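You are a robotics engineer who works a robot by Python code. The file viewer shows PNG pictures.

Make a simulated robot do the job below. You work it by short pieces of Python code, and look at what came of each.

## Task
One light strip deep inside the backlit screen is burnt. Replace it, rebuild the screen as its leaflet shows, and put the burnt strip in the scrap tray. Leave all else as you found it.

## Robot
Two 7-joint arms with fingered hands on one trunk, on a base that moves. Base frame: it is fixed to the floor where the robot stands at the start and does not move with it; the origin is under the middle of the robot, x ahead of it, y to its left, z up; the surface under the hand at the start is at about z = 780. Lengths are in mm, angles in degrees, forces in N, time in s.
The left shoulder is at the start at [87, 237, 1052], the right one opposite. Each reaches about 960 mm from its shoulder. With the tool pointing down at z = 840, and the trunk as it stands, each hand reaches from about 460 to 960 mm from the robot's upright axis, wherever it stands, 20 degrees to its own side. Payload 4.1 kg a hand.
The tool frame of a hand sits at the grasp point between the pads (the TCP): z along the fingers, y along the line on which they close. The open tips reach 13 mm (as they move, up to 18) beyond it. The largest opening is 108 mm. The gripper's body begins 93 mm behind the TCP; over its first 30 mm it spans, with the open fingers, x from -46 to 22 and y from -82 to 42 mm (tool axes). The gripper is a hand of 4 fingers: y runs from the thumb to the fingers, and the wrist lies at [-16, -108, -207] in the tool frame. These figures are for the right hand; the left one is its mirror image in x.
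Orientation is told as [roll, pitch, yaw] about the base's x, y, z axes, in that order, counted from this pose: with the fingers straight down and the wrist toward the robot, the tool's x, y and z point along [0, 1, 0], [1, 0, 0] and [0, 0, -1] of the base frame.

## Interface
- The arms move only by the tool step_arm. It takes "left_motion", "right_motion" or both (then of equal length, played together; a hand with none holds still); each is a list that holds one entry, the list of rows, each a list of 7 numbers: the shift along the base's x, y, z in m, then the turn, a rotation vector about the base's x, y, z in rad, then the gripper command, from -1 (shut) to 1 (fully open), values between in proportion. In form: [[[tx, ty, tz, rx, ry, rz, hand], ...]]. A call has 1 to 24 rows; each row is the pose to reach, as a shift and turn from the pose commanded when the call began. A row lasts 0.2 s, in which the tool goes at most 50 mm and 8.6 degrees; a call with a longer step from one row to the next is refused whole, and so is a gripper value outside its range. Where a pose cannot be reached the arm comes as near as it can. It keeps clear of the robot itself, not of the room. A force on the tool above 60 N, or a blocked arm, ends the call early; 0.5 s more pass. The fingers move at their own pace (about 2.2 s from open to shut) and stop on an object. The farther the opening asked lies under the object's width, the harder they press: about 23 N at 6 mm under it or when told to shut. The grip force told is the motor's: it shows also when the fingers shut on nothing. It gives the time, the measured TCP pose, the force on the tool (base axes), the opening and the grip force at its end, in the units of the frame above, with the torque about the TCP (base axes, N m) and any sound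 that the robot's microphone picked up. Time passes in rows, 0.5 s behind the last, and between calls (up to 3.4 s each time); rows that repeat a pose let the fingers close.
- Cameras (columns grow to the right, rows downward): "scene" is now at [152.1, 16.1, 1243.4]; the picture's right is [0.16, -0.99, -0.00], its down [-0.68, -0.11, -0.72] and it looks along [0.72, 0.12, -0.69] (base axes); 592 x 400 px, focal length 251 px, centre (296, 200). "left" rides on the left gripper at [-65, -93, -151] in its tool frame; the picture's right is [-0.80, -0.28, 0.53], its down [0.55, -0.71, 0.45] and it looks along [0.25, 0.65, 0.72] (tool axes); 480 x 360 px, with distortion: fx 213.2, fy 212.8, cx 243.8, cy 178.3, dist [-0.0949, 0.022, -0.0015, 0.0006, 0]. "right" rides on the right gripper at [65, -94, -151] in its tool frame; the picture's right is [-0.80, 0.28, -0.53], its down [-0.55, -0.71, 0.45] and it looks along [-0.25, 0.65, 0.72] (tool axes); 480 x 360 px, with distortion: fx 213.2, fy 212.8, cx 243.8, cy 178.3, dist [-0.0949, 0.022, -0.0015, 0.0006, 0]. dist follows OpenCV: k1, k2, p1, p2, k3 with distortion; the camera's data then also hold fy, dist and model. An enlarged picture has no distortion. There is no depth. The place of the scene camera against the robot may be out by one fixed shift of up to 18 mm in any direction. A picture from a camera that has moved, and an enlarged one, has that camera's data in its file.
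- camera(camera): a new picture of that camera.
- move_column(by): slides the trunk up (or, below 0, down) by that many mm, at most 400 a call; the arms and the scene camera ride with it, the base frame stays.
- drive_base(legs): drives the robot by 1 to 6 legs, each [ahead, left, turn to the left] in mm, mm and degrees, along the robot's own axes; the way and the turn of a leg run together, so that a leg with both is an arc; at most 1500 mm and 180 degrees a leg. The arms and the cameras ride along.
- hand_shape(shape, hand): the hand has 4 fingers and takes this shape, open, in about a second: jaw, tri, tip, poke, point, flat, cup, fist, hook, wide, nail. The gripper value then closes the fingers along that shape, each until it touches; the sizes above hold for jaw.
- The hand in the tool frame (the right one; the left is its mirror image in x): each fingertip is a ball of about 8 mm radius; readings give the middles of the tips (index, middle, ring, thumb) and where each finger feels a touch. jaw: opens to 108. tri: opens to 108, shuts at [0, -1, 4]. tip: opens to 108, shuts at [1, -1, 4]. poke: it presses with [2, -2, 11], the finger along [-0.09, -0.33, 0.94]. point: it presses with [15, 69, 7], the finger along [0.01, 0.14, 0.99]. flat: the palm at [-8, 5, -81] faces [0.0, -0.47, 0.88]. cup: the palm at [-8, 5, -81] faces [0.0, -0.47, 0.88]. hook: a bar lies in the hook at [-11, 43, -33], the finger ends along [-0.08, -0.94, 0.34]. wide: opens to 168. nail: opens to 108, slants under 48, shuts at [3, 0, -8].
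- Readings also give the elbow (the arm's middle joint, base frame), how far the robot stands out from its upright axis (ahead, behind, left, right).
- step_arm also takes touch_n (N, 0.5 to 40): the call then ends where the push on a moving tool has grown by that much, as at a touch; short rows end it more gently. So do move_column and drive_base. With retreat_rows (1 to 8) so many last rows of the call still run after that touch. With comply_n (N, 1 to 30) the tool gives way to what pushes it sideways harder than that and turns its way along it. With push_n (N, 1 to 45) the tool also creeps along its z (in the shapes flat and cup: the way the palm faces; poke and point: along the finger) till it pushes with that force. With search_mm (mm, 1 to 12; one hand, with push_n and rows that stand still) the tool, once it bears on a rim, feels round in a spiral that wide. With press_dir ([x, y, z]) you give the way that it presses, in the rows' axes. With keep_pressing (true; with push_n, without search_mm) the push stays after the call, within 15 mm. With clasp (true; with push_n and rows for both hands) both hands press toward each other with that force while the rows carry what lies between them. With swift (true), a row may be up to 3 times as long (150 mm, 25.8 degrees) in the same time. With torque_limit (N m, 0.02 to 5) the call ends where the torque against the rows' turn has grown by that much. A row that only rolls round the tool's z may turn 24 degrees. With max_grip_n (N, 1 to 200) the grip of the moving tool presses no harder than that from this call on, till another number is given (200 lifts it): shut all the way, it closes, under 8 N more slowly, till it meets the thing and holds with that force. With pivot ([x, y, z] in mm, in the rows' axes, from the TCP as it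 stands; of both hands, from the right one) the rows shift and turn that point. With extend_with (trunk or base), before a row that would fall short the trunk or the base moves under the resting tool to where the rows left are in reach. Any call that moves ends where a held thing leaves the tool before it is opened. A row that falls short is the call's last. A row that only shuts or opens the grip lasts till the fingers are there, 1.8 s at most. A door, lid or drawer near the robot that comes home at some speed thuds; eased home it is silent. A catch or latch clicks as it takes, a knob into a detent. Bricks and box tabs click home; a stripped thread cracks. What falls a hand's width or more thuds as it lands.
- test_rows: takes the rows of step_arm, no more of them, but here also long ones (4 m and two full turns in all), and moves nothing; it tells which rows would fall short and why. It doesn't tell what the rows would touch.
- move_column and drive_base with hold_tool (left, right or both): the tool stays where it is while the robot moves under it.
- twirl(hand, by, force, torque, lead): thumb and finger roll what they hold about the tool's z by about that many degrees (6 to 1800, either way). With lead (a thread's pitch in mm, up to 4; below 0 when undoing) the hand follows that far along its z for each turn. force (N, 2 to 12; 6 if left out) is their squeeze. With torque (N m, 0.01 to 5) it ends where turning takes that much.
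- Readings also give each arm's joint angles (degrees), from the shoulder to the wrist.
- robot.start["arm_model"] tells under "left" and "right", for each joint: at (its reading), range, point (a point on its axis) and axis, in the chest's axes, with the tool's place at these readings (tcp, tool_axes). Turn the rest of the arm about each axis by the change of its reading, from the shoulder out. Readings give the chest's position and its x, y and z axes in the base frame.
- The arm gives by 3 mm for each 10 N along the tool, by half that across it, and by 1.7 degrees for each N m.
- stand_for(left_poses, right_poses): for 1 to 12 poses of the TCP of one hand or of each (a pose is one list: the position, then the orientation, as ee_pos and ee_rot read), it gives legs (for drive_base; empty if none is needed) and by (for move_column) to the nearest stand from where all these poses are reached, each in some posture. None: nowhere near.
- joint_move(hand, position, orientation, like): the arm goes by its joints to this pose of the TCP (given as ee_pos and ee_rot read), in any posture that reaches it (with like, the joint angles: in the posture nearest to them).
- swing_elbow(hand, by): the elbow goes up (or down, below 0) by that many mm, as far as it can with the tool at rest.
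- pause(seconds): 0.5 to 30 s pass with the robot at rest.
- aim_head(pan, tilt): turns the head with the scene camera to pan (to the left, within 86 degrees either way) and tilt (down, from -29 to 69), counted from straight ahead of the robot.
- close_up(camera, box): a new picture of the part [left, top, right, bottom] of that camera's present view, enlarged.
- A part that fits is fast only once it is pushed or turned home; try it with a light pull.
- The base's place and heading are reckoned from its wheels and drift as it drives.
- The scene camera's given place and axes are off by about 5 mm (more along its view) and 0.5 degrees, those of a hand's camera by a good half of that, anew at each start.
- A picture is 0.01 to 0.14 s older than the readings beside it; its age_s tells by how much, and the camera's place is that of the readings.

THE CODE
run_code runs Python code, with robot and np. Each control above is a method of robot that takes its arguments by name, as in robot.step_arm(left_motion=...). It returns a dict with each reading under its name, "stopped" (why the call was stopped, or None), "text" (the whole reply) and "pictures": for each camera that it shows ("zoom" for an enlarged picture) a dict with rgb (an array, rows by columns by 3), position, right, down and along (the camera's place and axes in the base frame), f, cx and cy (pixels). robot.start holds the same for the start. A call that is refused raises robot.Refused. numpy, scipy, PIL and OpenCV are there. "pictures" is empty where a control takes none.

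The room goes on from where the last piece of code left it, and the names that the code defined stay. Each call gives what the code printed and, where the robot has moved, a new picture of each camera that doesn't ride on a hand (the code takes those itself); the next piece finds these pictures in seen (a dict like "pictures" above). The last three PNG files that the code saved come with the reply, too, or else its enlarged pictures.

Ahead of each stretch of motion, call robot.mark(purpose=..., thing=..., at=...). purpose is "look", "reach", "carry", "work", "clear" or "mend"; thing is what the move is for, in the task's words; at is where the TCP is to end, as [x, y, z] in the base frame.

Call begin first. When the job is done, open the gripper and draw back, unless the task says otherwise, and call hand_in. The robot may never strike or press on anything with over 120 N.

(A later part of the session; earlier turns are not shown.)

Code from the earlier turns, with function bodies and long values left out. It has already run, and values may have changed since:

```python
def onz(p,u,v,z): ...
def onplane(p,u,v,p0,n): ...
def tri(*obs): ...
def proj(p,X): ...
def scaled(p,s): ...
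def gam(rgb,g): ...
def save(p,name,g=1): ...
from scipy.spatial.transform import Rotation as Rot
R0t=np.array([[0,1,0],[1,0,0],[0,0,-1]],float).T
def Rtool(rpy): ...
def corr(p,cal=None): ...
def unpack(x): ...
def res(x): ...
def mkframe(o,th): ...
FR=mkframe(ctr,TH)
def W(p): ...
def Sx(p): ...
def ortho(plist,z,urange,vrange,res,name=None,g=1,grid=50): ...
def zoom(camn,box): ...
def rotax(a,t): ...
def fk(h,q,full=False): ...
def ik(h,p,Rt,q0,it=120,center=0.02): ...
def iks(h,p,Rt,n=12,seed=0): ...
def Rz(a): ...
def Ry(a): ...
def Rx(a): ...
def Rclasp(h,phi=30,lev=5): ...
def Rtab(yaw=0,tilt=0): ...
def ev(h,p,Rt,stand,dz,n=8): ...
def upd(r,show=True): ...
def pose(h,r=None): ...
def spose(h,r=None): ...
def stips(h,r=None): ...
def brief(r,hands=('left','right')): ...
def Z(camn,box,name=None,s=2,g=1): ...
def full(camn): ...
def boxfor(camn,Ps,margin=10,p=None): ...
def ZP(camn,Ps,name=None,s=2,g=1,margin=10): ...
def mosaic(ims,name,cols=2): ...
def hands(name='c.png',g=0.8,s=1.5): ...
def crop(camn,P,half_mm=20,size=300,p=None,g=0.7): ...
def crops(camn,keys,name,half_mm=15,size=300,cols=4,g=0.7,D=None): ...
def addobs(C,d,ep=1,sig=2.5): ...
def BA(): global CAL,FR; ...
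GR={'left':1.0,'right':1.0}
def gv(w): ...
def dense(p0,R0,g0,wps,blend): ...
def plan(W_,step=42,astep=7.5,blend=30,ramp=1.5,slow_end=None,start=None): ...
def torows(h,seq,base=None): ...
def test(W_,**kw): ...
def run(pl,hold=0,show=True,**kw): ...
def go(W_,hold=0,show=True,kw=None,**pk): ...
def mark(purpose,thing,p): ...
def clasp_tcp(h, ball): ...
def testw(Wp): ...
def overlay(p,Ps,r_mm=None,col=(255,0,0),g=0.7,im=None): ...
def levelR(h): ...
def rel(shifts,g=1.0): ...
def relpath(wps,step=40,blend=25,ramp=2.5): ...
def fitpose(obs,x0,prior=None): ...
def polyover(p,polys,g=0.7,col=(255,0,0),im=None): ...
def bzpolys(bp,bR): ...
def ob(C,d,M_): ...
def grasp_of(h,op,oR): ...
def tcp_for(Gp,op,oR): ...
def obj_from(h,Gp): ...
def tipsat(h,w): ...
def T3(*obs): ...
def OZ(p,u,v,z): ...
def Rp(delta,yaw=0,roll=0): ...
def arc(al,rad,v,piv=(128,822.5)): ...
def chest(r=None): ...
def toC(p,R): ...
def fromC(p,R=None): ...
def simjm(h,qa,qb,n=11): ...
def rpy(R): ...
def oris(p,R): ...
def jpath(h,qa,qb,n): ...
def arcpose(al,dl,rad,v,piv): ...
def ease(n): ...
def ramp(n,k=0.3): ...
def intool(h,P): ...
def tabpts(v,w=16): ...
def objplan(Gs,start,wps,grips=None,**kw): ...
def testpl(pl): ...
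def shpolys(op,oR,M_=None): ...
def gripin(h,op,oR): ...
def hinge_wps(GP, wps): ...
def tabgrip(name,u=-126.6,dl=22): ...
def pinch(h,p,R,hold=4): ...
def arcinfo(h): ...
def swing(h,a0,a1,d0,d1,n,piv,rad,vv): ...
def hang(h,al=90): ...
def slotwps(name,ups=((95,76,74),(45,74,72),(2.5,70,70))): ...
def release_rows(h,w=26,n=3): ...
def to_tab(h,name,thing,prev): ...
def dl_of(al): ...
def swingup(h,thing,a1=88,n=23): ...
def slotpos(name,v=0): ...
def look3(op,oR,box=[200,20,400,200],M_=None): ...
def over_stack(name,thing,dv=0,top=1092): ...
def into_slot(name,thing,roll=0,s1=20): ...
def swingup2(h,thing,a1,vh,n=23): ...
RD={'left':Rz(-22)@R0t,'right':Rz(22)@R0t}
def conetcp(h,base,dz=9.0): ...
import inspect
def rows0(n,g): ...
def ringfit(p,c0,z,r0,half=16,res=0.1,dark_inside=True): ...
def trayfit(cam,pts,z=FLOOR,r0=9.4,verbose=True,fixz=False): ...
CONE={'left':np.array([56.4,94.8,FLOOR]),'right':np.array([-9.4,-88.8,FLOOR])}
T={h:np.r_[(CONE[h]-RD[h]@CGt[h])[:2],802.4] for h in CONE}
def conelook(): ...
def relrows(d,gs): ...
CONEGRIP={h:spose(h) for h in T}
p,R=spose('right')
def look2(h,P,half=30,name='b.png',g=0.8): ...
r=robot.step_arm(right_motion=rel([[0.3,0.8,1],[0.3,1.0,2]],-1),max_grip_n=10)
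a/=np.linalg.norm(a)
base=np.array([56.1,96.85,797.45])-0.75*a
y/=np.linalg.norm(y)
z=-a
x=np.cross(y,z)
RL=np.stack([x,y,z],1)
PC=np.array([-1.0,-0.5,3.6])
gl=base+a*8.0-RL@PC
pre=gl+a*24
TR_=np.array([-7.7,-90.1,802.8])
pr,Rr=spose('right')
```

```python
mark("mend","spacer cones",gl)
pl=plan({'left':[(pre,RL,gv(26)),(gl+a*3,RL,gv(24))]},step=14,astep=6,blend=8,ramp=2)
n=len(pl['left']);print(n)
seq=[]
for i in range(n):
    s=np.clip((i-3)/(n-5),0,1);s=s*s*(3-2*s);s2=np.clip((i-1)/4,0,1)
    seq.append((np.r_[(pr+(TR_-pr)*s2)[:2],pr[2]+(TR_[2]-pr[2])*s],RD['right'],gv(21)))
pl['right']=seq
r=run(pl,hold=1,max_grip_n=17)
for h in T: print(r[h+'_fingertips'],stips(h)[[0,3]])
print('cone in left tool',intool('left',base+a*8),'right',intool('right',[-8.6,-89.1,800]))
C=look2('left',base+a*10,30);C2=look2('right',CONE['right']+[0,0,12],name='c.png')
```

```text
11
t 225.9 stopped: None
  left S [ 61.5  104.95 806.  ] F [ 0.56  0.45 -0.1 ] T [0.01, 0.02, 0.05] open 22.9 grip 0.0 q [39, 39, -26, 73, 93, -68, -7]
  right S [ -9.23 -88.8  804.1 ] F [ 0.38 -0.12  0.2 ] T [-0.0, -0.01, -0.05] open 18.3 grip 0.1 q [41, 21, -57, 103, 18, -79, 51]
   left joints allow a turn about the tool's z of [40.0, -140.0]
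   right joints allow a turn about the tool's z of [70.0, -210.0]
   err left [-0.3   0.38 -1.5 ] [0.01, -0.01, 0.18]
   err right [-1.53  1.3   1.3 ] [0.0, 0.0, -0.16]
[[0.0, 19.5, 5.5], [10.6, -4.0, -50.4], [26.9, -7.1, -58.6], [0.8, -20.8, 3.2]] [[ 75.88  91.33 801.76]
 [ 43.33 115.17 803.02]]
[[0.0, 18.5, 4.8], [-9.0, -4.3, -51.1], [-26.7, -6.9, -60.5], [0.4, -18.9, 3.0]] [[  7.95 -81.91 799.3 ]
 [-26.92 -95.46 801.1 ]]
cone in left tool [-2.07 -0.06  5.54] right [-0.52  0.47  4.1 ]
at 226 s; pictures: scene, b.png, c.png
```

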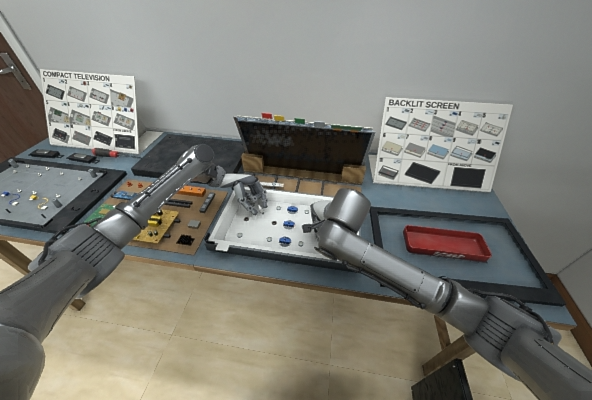

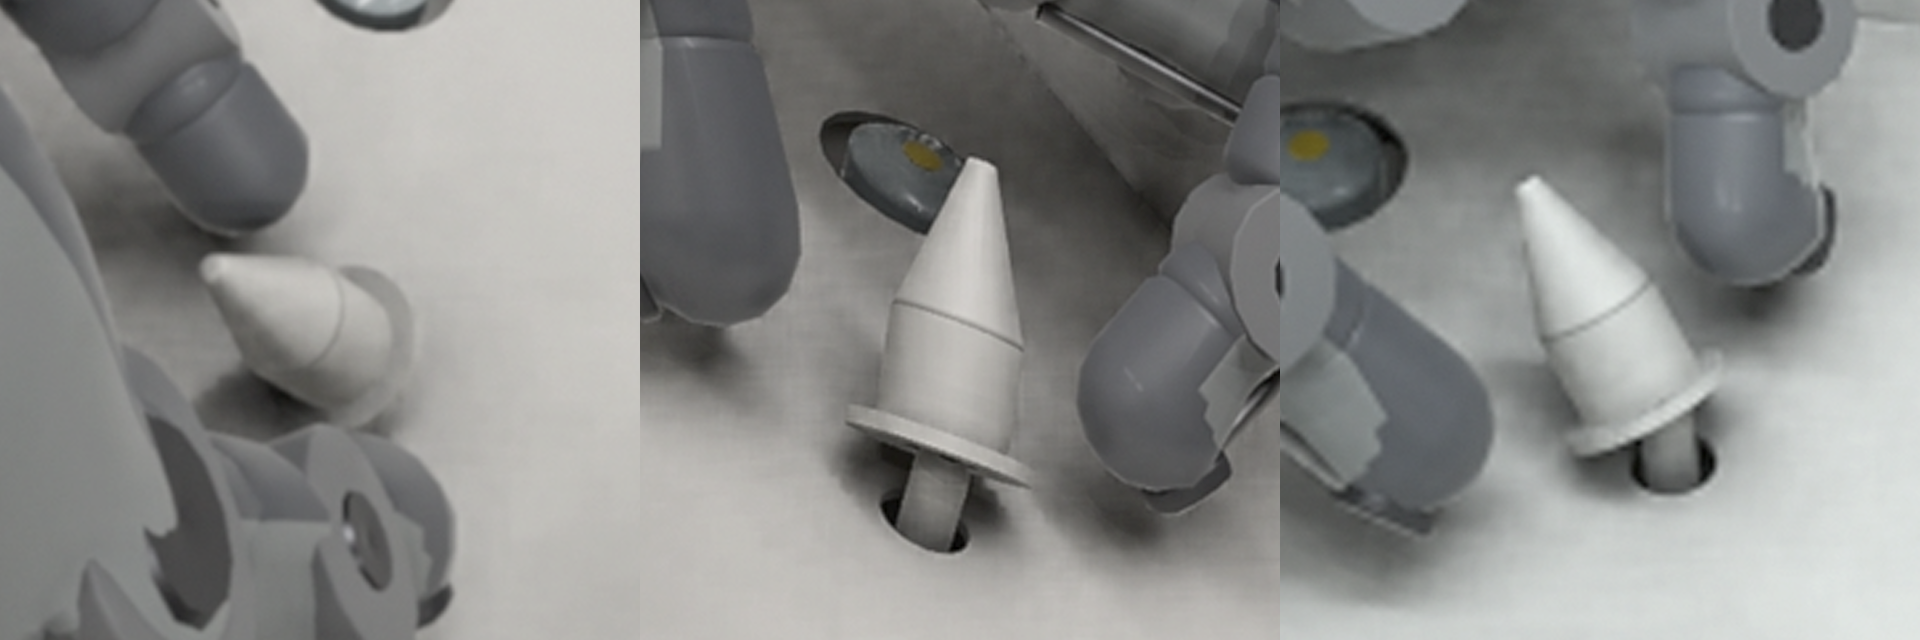

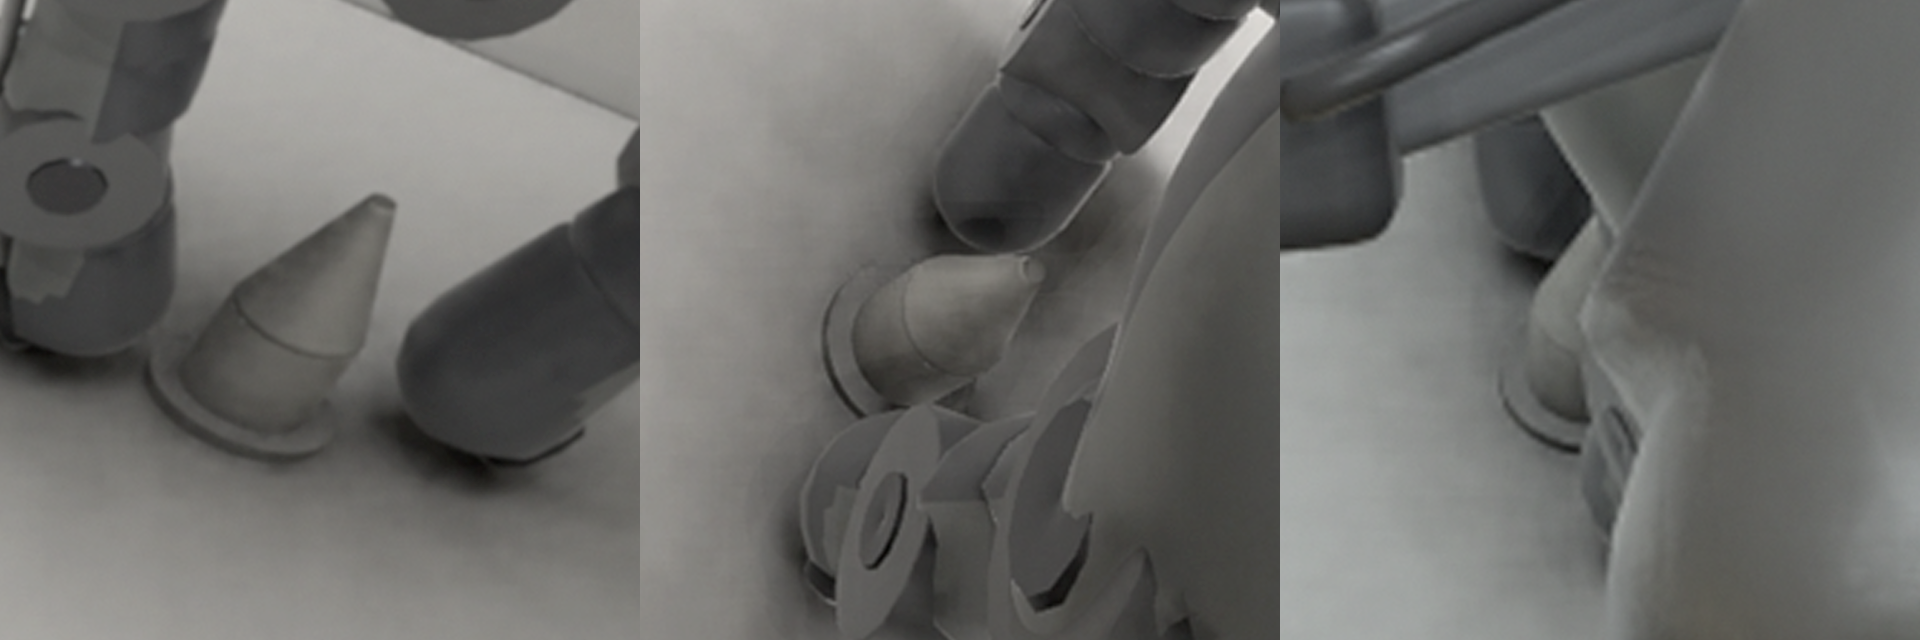

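```python
dl=RL@np.array([-1.0,1.2,2.8]);dr=RD['right']@np.array([-1.6,0.6,2.2])
r=robot.step_arm(left_motion=relrows(dl,[gv(24),gv(22),-1]),right_motion=relrows(dr,[gv(21)]*3),max_grip_n=4.5);upd(r);GR['left']=-1.0
for h in T: print(r[h+'_fingertips'],r.get(h+'_touch'))
print('cone in left tool',intool('left',base+a*8),'right',intool('right',[-8.6,-89.1,800]))
C=look2('left',base+a*10,30)
```

```text
t 227.5 stopped: None
  left S [ 61.09 101.4  806.9 ] F [0.15 0.48 0.2 ] T [0.01, -0.0, -0.02] open 6.9 grip 4.2 q [39, 39, -26, 73, 93, -67, -7]
  right S [ -7.99 -92.45 803.5 ] F [ 0.04 -0.85  2.9 ] T [0.04, -0.08, 0.01] open 20.7 grip 0.0 q [42, 21, -57, 103, 18, -78, 51]
   left_mean force [0.03, -0.06, 0.26]
   left_touch [[1.2, 5.4, 4.6], None, None, [2.0, -7.3, 2.2]]
   right_mean force [-0.45, 0.43, 2.95]
   right_touch [[4.5, 19.9, 13.0], None, None, None]
   left joints allow a turn about the tool's z of [40.0, -140.0]
   right joints allow a turn about the tool's z of [70.0, -210.0]
[[-1.3, 9.7, 3.5], [8.5, -3.6, -54.2], [26.9, -6.8, -62.5], [0.6, -13.2, 2.6]] [[1.2, 5.4, 4.6], None, None, [2.0, -7.3, 2.2]]
[[0.0, 17.7, 4.1], [-9.0, -4.3, -51.1], [-26.7, -6.9, -60.5], [0.4, -18.9, 3.0]] [[4.5, 19.9, 13.0], None, None, None]
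cone in left tool [ 0.96 -1.66  4.21] right [3.35 0.68 3.49]
at 227 s; pictures: scene, b.png
```

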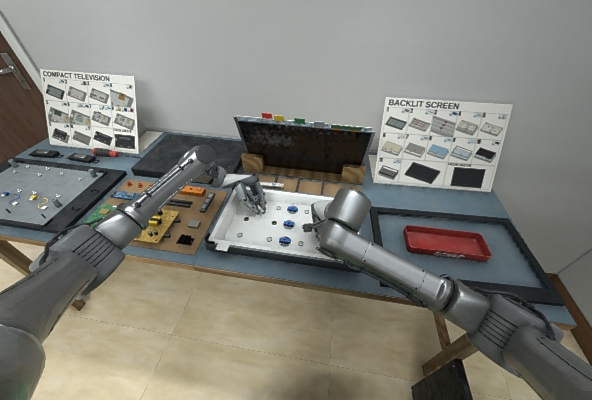

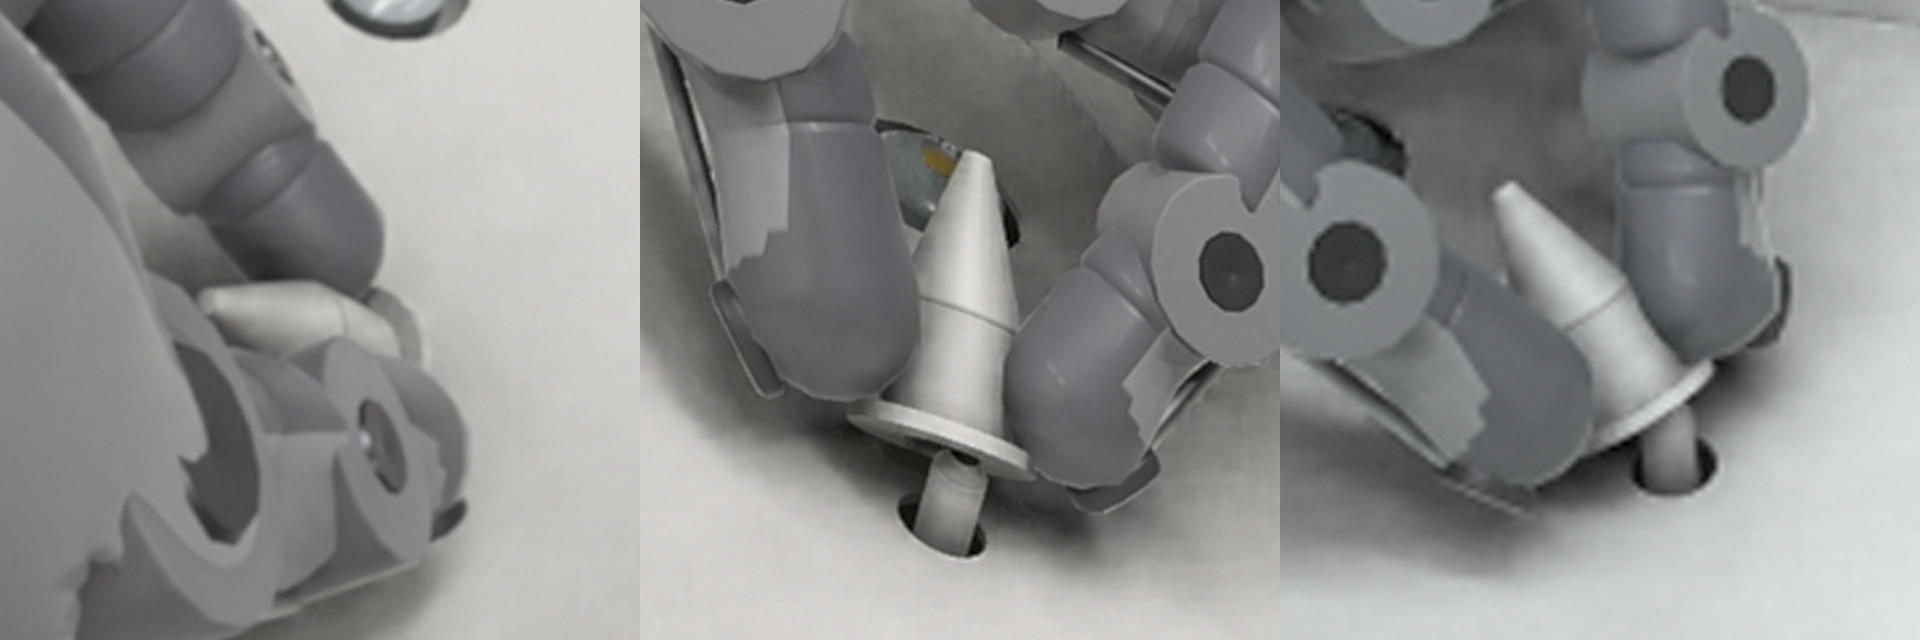

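```python
CM={};CP={}
def cm_reset(h,P=1.0): CM[h]=spose(h)[0].copy();CP[h]=P
for h in('left','right'): cm_reset(h)
CM['right'][:]=[-7.4,-91.4,801.5];CP['right']=0.3
CM['left']=CM['left']+RL@np.array([0.9,-0.2,0.7]);CP['left']=0.5
def step(show=False,**kw):
    r=robot.step_arm(**kw);upd(r,show)
    for h in('left','right'):
        m=spose(h)[0];F=np.linalg.norm(r[h+'_force'])
        if h+'_motion' in kw:
            rows=kw[h+'_motion'][0];GR[h]=rows[-1][6]
            if r['stopped'] or any(k in kw for k in('push_n','comply_n','pivot','search_mm')):
                cm_reset(h,0.3 if r['stopped'] and 'now the measured' in r['stopped'] else 1.0);continue
            d=FR['R'].T@np.array(rows[-1][:3])*1000;CM[h]=CM[h]+d;CP[h]+=(0.004*np.linalg.norm(d))**2+0.02+(2*np.linalg.norm(rows[-1][3:6]))**2
            if F<2.2 and np.linalg.norm(m-CM[h])>5: cm_reset(h);continue
            Rn=1.0+max(0,F-1.5)**2*3;K=CP[h]/(CP[h]+Rn);CM[h]=CM[h]+K*(m-CM[h]);CP[h]*=1-K
    return r
def cpose(h): return CM[h].copy(),spose(h)[1]
def run(pl,hold=0,show=True,**kw):
    pl={h:s+[s[-1]]*hold for h,s in pl.items()}
    n=len(next(iter(pl.values())));k=int(np.ceil(n/24));bounds=np.round(np.linspace(0,n,k+1)).astype(int)
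    base={h:cpose(h) for h in pl}
    for a,b in zip(bounds[:-1],bounds[1:]):
        sv={h:(CM[h].copy(),CP[h]) for h in pl}
        r=step(**{h+'_motion':[torows(h,s[a:b],base[h])] for h,s in pl.items()},**kw)
        for h in pl: base[h]=pl[h][b-1][:2]
        if r['stopped']: break
    if show:
        brief(r,tuple(pl))
        for h,s in pl.items():
            p,R=spose(h);print('   err',h,p-s[-1][0],'cmd err',CM[h]-s[-1][0],np.round(np.degrees(Rot.from_matrix(R@s[-1][1].T).as_rotvec()),2).tolist())
    return r
_plan0=plan
def plan(W_,start=None,**kw): return _plan0(W_,start=start or {h:cpose(h) for h in W_},**kw)
p,R=cpose('left')
RDL=Rz(-33.5)@R0t
mark("carry","spacer cone",[60,95,850])
pl=plan({'left':[(p+a*8+[0,0,8],RL,-1.0),(np.array([60,95,850.]),RDL,-1.0)]},step=14,astep=6,blend=8,ramp=2)
n=len(pl['left']);tr=np.array([-7.8,-90.2,801.6]);pr=CM['right'].copy()
pl['right']=[(pr+(tr-pr)*min(1,i/3)+[0,0,2.0*np.sin(np.pi*min(1,i/5))],RD['right'],gv(21)) for i in range(n)]
r=run(pl)
for h in T: print(r[h+'_fingertips'],r.get(h+'_touch'))
print('right',intool('right',[-8.6,-89.1,800]))
C=look2('left',spose('left')[0],30);C2=look2('right',CONE['right']+[0,0,12],name='c.png')
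```

```text
t 230.0 stopped: None
  left S [ 60.32  96.08 850.3 ] F [-0.27 -1.17  0.2 ] T [0.01, -0.03, 0.02] open 4.5 grip 3.0 q [39, 45, -40, 103, 49, -65, 18]
  right S [ -6.99 -90.67 802.8 ] F [ 1.68 -0.33  2.8 ] T [0.02, -0.05, 0.0] open 20.2 grip 0.1 q [42, 21, -58, 103, 18, -78, 51]
   left_touch [[1.1, 5.4, 5.2], None, None, [2.4, -6.3, 2.5]]
   right_touch [[2.7, 20.1, 13.8], None, None, None]
   left joints allow a turn about the tool's z of [180.0, -90.0]
   right joints allow a turn about the tool's z of [70.0, -210.0]
   err left [0.32 1.08 0.3 ] cmd err [0.23 0.77 0.21] [0.33, -0.22, 0.14]
   err right [ 0.81 -0.47  1.2 ] cmd err [ 0.02 -0.01  0.04] [-0.02, -0.22, 0.44]
[[-0.3, 9.3, 4.6], [9.1, -4.3, -58.9], [27.1, -6.0, -66.2], [0.6, -13.2, 2.6]] [[1.1, 5.4, 5.2], None, None, [2.4, -6.3, 2.5]]
[[-0.9, 17.5, 4.8], [-9.0, -4.3, -51.1], [-26.7, -6.9, -60.5], [0.4, -18.9, 3.0]] [[2.7, 20.1, 13.8], None, None, None]
right [ 2.07 -0.89  2.79]
at 230 s; pictures: scene, b.png, c.png
```

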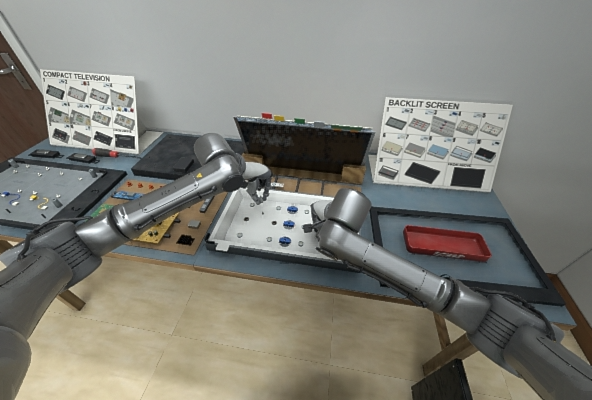

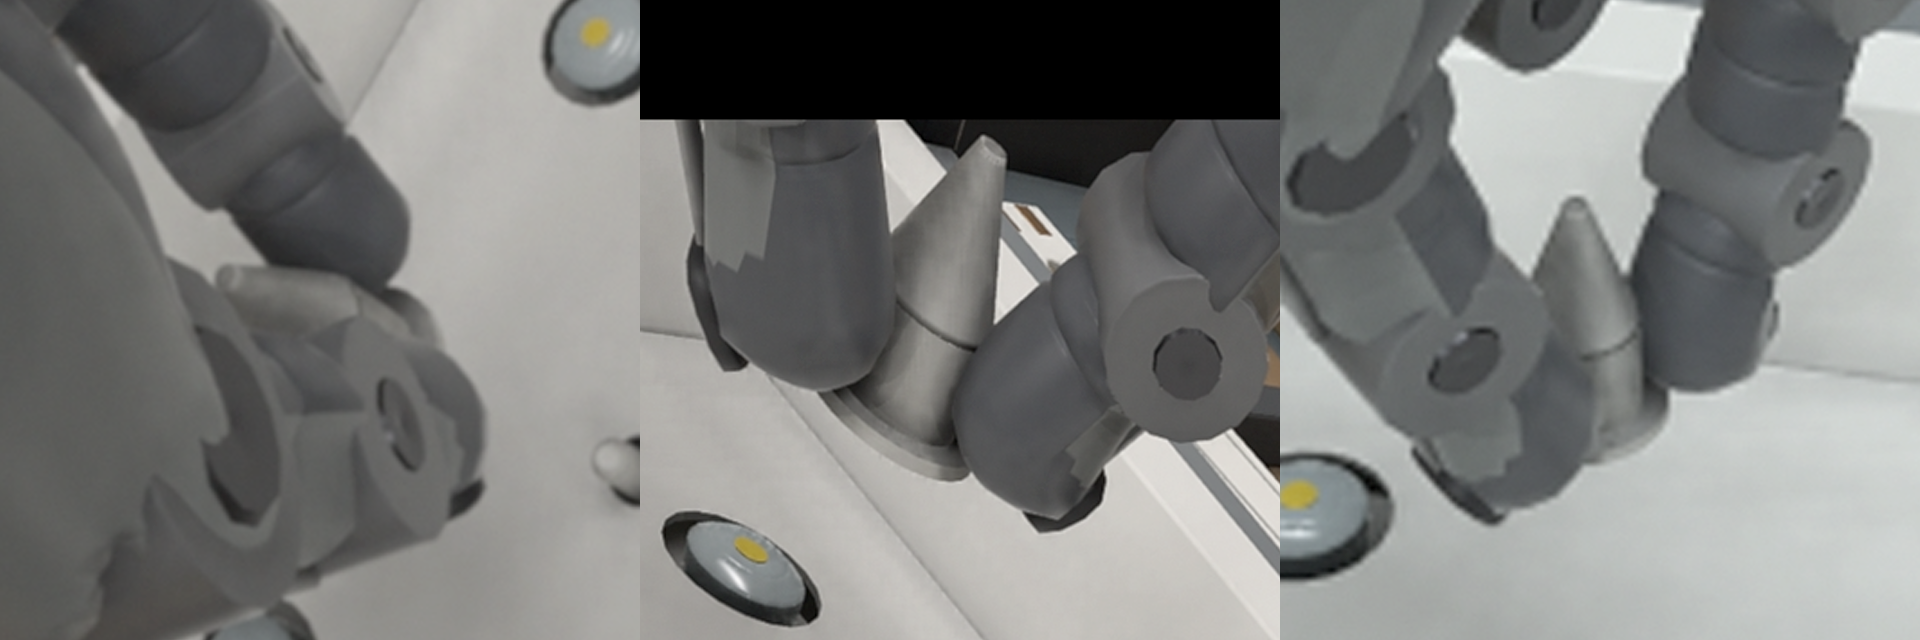

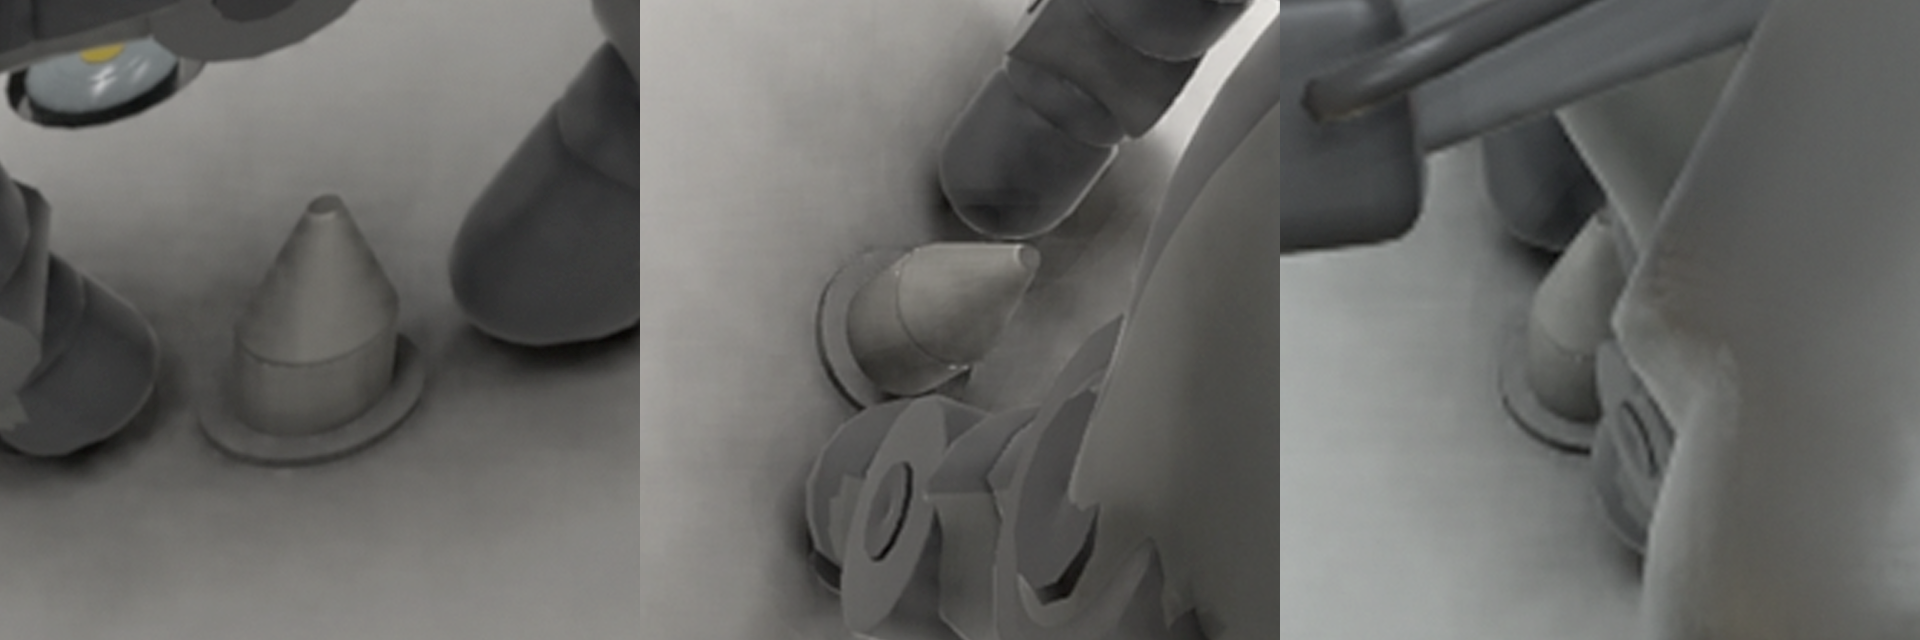

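```python
mark("work","spacer cone",CM['right']+[0,0,8])
r=step(True,right_motion=relrows([0,0,-0.5],[-1,-1]),max_grip_n=17)
print(r['right_fingertips'],r.get('right_touch'),intool('right',[-8.6,-89.1,800]))
C2=look2('right',CONE['right']+[0,0,12],name='c.png')
```

```text
t 230.9 stopped: None
  left S [ 60.29  95.99 850.3 ] F [ 0.41  0.29 -0.3 ] T [-0.03, -0.0, 0.0] open 5.1 grip 3.2 q [39, 45, -40, 103, 49, -65, 18]
  right S [ -5.86 -90.41 805.5 ] F [4.03 1.43 5.1 ] T [0.02, -0.07, -0.03] open 2.8 grip 15.0 q [42, 21, -57, 103, 18, -78, 51]
   left_touch [[1.1, 3.5, 5.6], None, None, [2.2, -7.2, 3.2]]
   right_touch [[3.3, 9.7, 11.0], None, None, [1.1, -8.0, 3.7]]
   right joints allow a turn about the tool's z of [70.0, -210.0]
[[1.3, 9.5, 6.3], [-9.0, -4.3, -51.1], [-26.7, -6.9, -60.5], [1.1, -16.1, 3.6]] [[3.3, 9.7, 11.0], None, None, [1.1, -8.0, 3.7]] [ 2.26 -2.07  5.49]
at 231 s; pictures: scene, c.png
```

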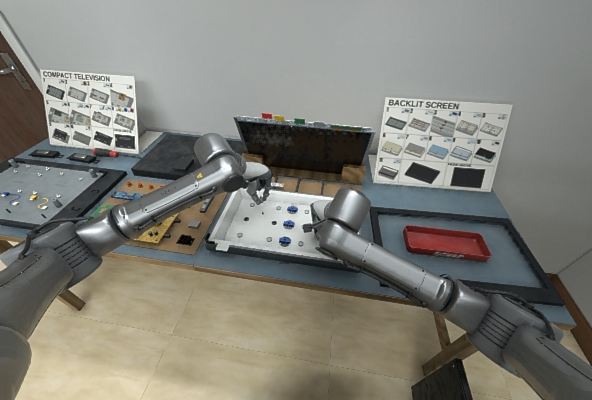

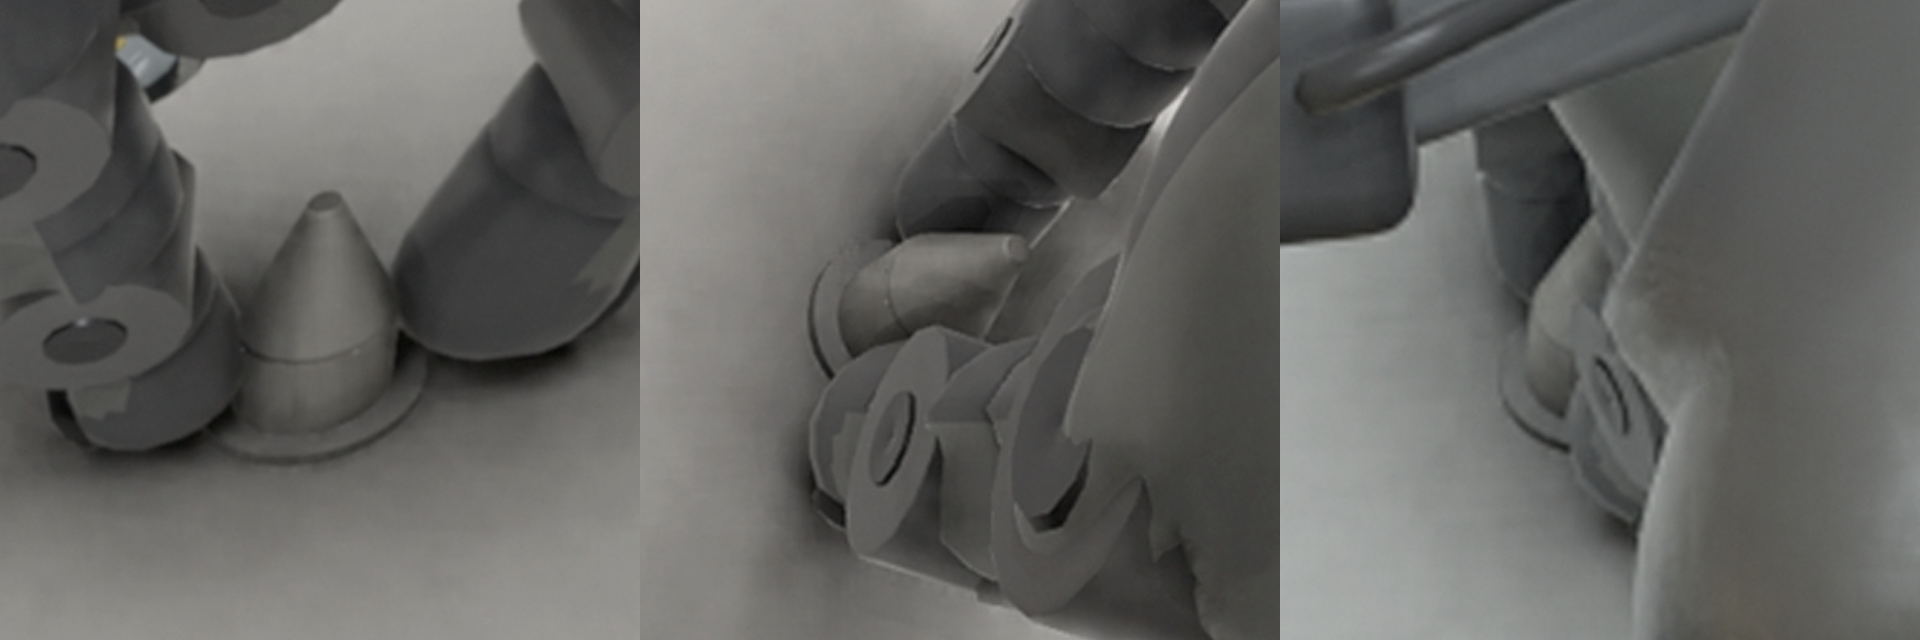

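```python
mark("mend","spacer cone",[-7.8,-90,802.5])
R_=spose('right')[1];q=np.array([-8.0,-89.9])
seq=[(np.r_[q,z],RD['right'],g) for z,g in [(803.5,gv(18)),(804.2,gv(18)),(804.2,gv(13)),(804.2,gv(13)),(802.4,gv(13)),(802.4,gv(13))]]
r=run({'right':seq})
print(r['right_fingertips'],r.get('right_touch'),intool('right',[-8.6,-89.1,800]))
C2=look2('right',CONE['right']+[0,0,12],name='c.png')
```

```text
t 233.1 stopped: None
  right S [ -8.14 -89.67 802.5 ] F [0.57 0.13 2.9 ] T [0.06, -0.03, 0.02] open 12.6 grip 0.0 q [42, 21, -57, 103, 18, -78, 51]
   left_touch [[0.9, 3.8, 4.7], None, None, [2.8, -6.1, 3.4]]
   right_touch [[3.8, 16.3, 14.7], None, None, None]
   right joints allow a turn about the tool's z of [70.0, -210.0]
   err right [-0.14  0.23  0.1 ] cmd err [-0.01  0.01  0.  ] [-0.07, 0.19, -0.26]
[[1.4, 13.8, 3.7], [-9.0, -4.3, -51.1], [-26.7, -6.9, -60.5], [0.6, -15.4, 3.1]] [[3.8, 16.3, 14.7], None, None, None] [ 0.7  -0.21  2.5 ]
at 233 s; pictures: scene, c.png
```

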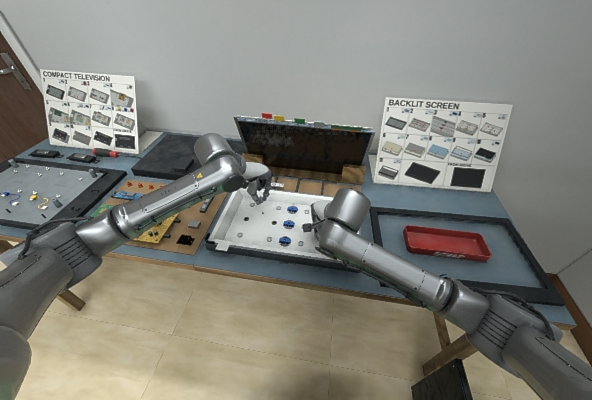

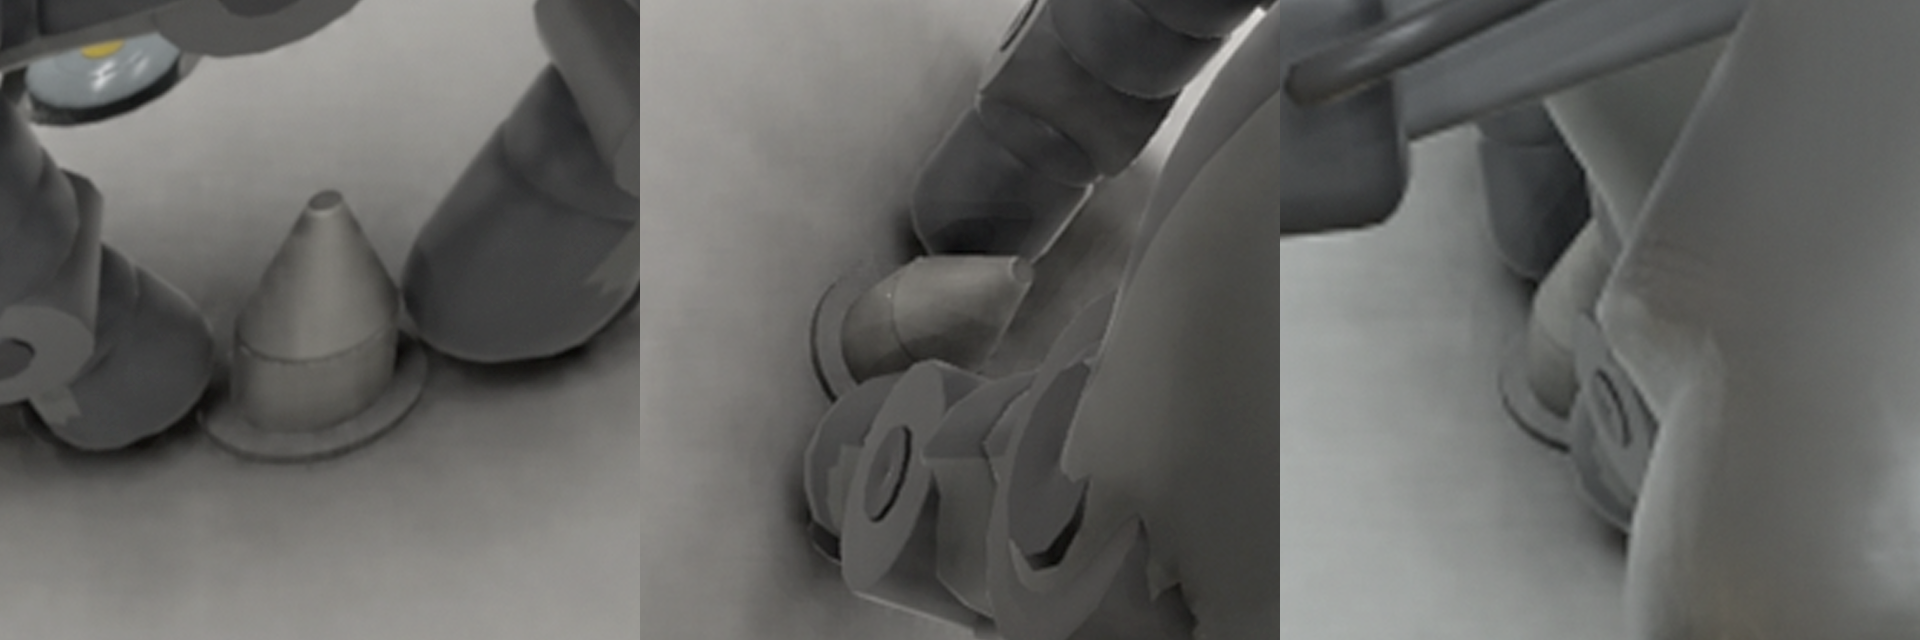

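```python
mark("work","spacer cone",CM['right']+[0,0,8])
r=step(True,right_motion=relrows([0,0,0.5],[-1]),max_grip_n=17)
print(r['right_fingertips'],r.get('right_touch'),intool('right',[-8.6,-89.1,800]))
C2=look2('right',CONE['right']+[0,0,12],name='c.png')
```

```text
t 233.8 stopped: None
  left S [ 60.26  95.89 850.3 ] F [0.5  0.26 1.3 ] T [0.04, 0.02, -0.02] open 3.4 grip 3.4 q [39, 45, -40, 103, 49, -65, 18]
  right S [ -7.82 -89.98 802.9 ] F [ 0.7  -0.12  2.5 ] T [0.0, -0.03, -0.02] open 4.6 grip 16.8 q [42, 21, -57, 103, 18, -78, 51]
   left_touch [[1.1, 4.9, 5.2], None, None, [2.3, -6.1, 2.9]]
   right_touch [[3.1, 9.2, 8.4], None, None, [1.5, -5.7, 2.8]]
   right joints allow a turn about the tool's z of [70.0, -210.0]
[[1.1, 11.0, 4.3], [-9.0, -4.3, -51.1], [-26.7, -6.9, -60.5], [-0.1, -13.6, 3.9]] [[3.1, 9.2, 8.4], None, None, [1.5, -5.7, 2.8]] [ 1.11 -0.38  2.9 ]
at 234 s; pictures: scene, c.png
```

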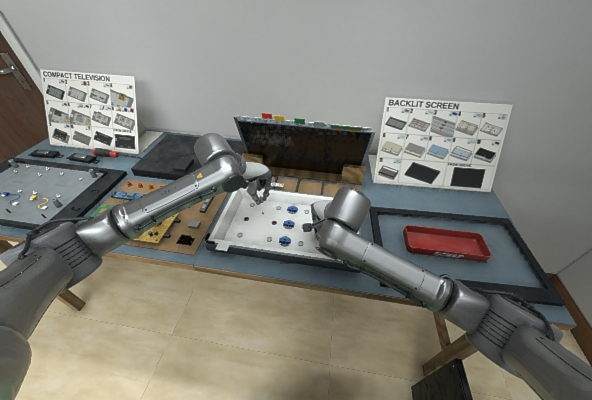

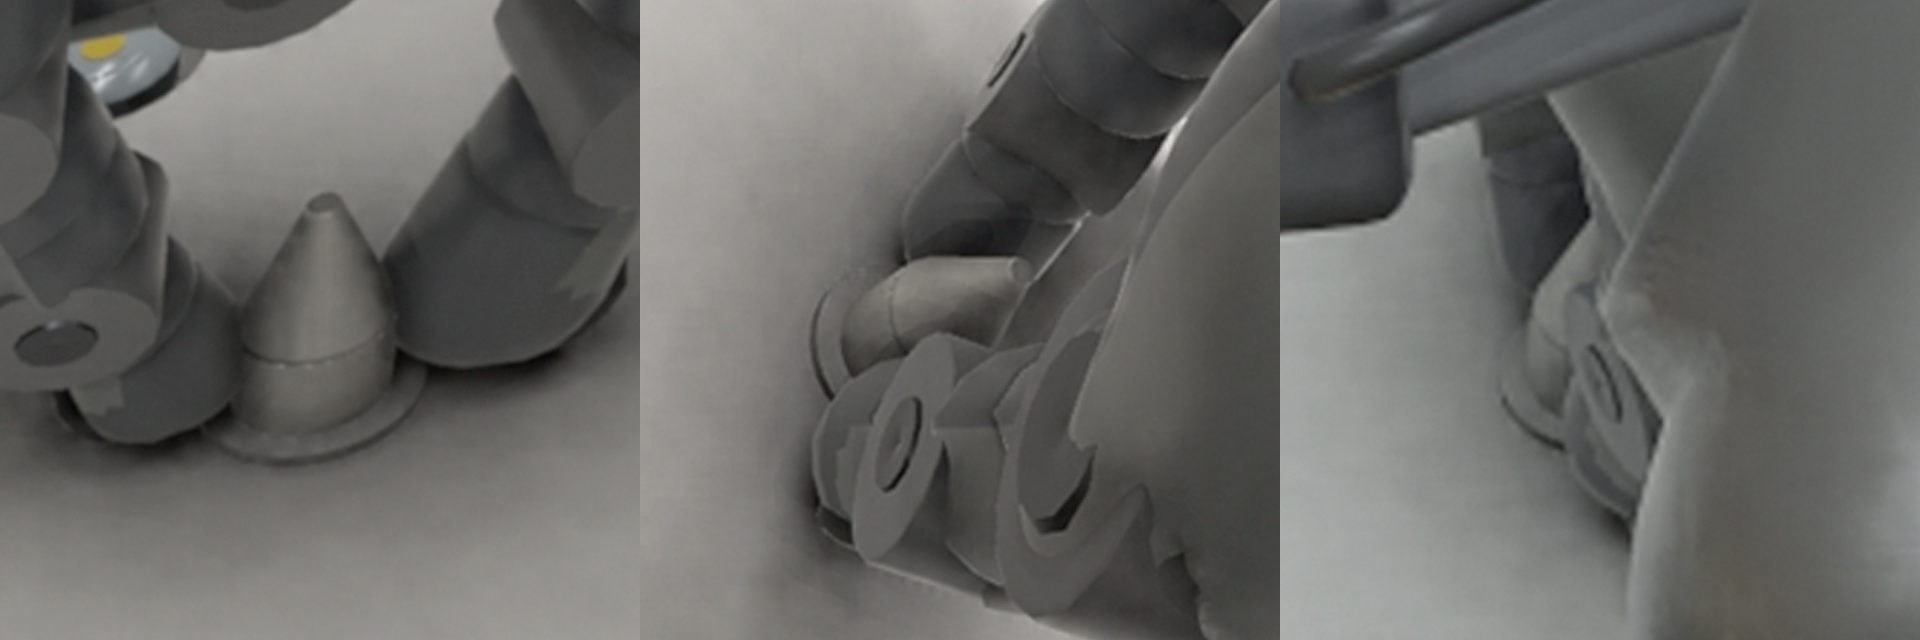

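```python
r=step(True,right_motion=rel([[0,0,2],[0,0,4.2],[0,0,6]],-1))
print(r['right_fingertips'],r.get('right_touch'),intool('right',[-8.6,-89.1,800]))
C2=look2('right',CONE['right']+[0,0,12],name='c.png')
```

```text
t 234.9 stopped: None
  left S [ 60.23  96.11 850.3 ] F [-0.29  0.41  0.2 ] T [0.0, -0.03, -0.04] open 4.8 grip 3.3 q [39, 45, -40, 103, 49, -65, 18]
  right S [ -7.62 -91.63 808.9 ] F [-0.41 -0.6   0.3 ] T [0.02, 0.05, 0.0] open 5.9 grip 7.6 q [42, 21, -57, 103, 19, -79, 51]
   left_touch [[1.8, 4.3, 3.8], None, None, [2.4, -6.2, 2.6]]
   right_touch [[2.2, 5.6, 4.0], None, None, [1.3, -6.3, 3.7]]
   right joints allow a turn about the tool's z of [70.0, -210.0]
   heard pop
[[1.0, 10.4, 3.9], [-9.1, -4.0, -61.8], [-26.6, -5.0, -70.8], [0.7, -11.5, 3.8]] [[2.2, 5.6, 4.0], None, None, [1.3, -6.3, 3.7]] [2.7  0.08 8.9 ]
at 235 s; pictures: scene, c.png
```

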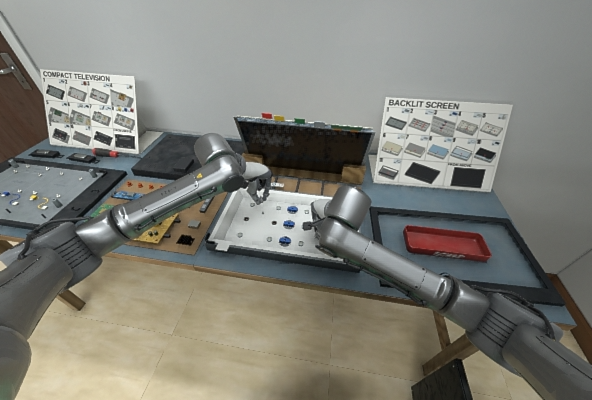

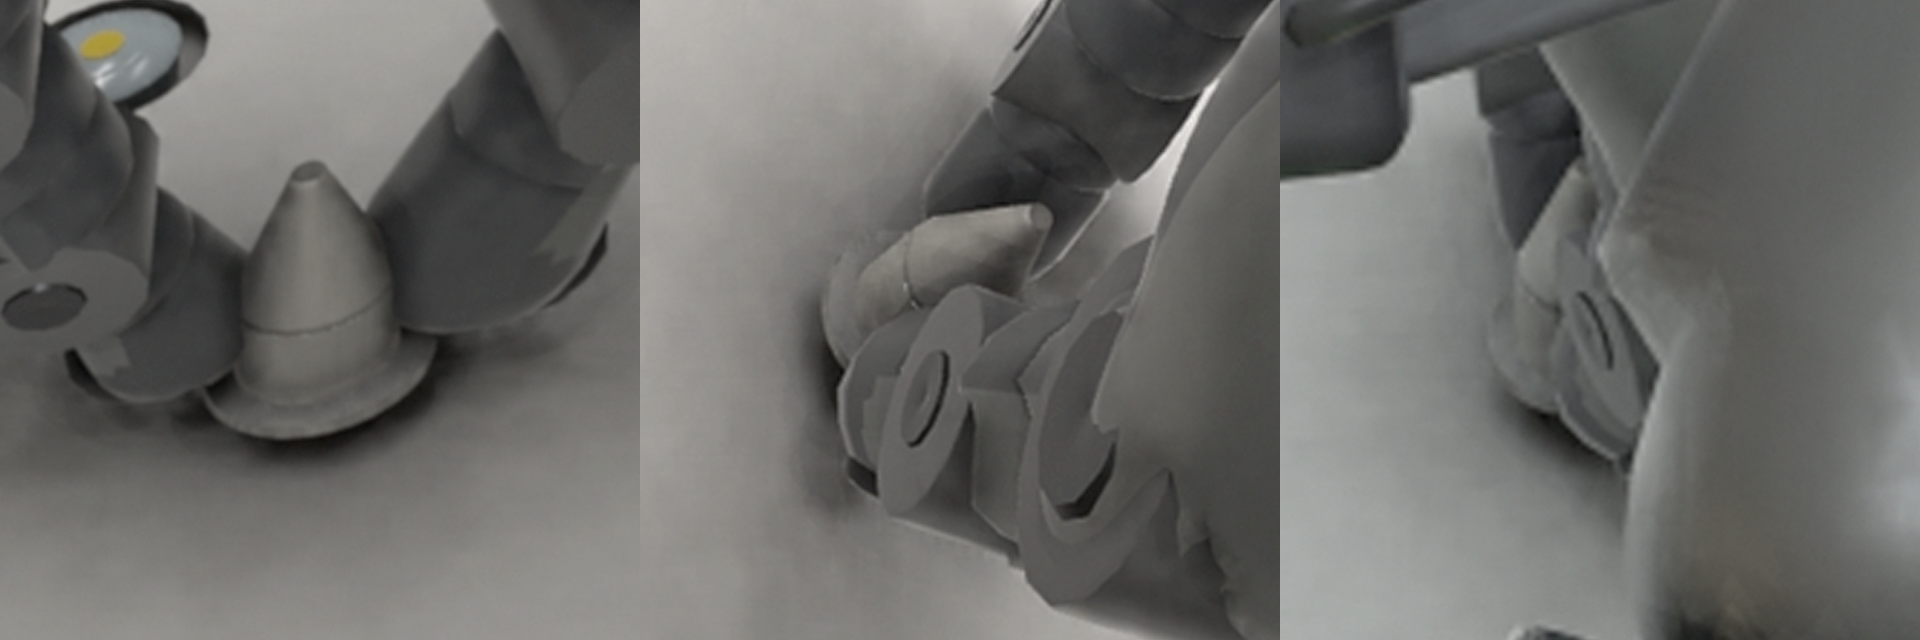

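```python
p,R=cpose('right')
PK={'right':np.array([-30,-311,781.3]),'left':np.array([62,-306,781.3])}
mark("carry","spacer cone",PK['right']+[0,0,15])
r=run({'right':[(p+[0,0.5,d],R,-1.0) for d in (0,2,5,10,18)]},max_grip_n=4.5)
print(r['right_fingertips'],r.get('right_touch'))
C2=look2('right',spose('right')[0]+[0,0,-5],name='c.png')
sp=[zoom('scene',b) for b in ([350,190,460,260],[350,240,460,310])]
o=ortho(sp,785,(-130,170),(-420,-220),0.4,'a.png',g=0.7)
```

```text
t 236.4 stopped: None
  right S [ -6.85 -89.56 828.9 ] F [-0.88 -0.77  1.8 ] T [-0.01, -0.02, 0.03] open 5.7 grip 3.0 q [43, 21, -56, 105, 20, -81, 51]
   left_touch [[1.7, 3.6, 3.7], None, None, [1.1, -7.3, 2.8]]
   right_touch [[2.9, 6.0, 3.6], None, None, [2.4, -5.0, 3.1]]
   right joints allow a turn about the tool's z of [60.0, -220.0]
   err right [1.05 0.28 2.  ] cmd err [0.12 0.03 0.22] [0.0, 0.0, 0.0]
[[1.3, 11.8, 4.1], [-8.9, -4.4, -58.6], [-27.0, -6.9, -65.7], [-0.4, -12.0, 3.8]] [[2.9, 6.0, 3.6], None, None, [2.4, -5.0, 3.1]]
at 236 s; pictures: scene, c.png, a.png
```

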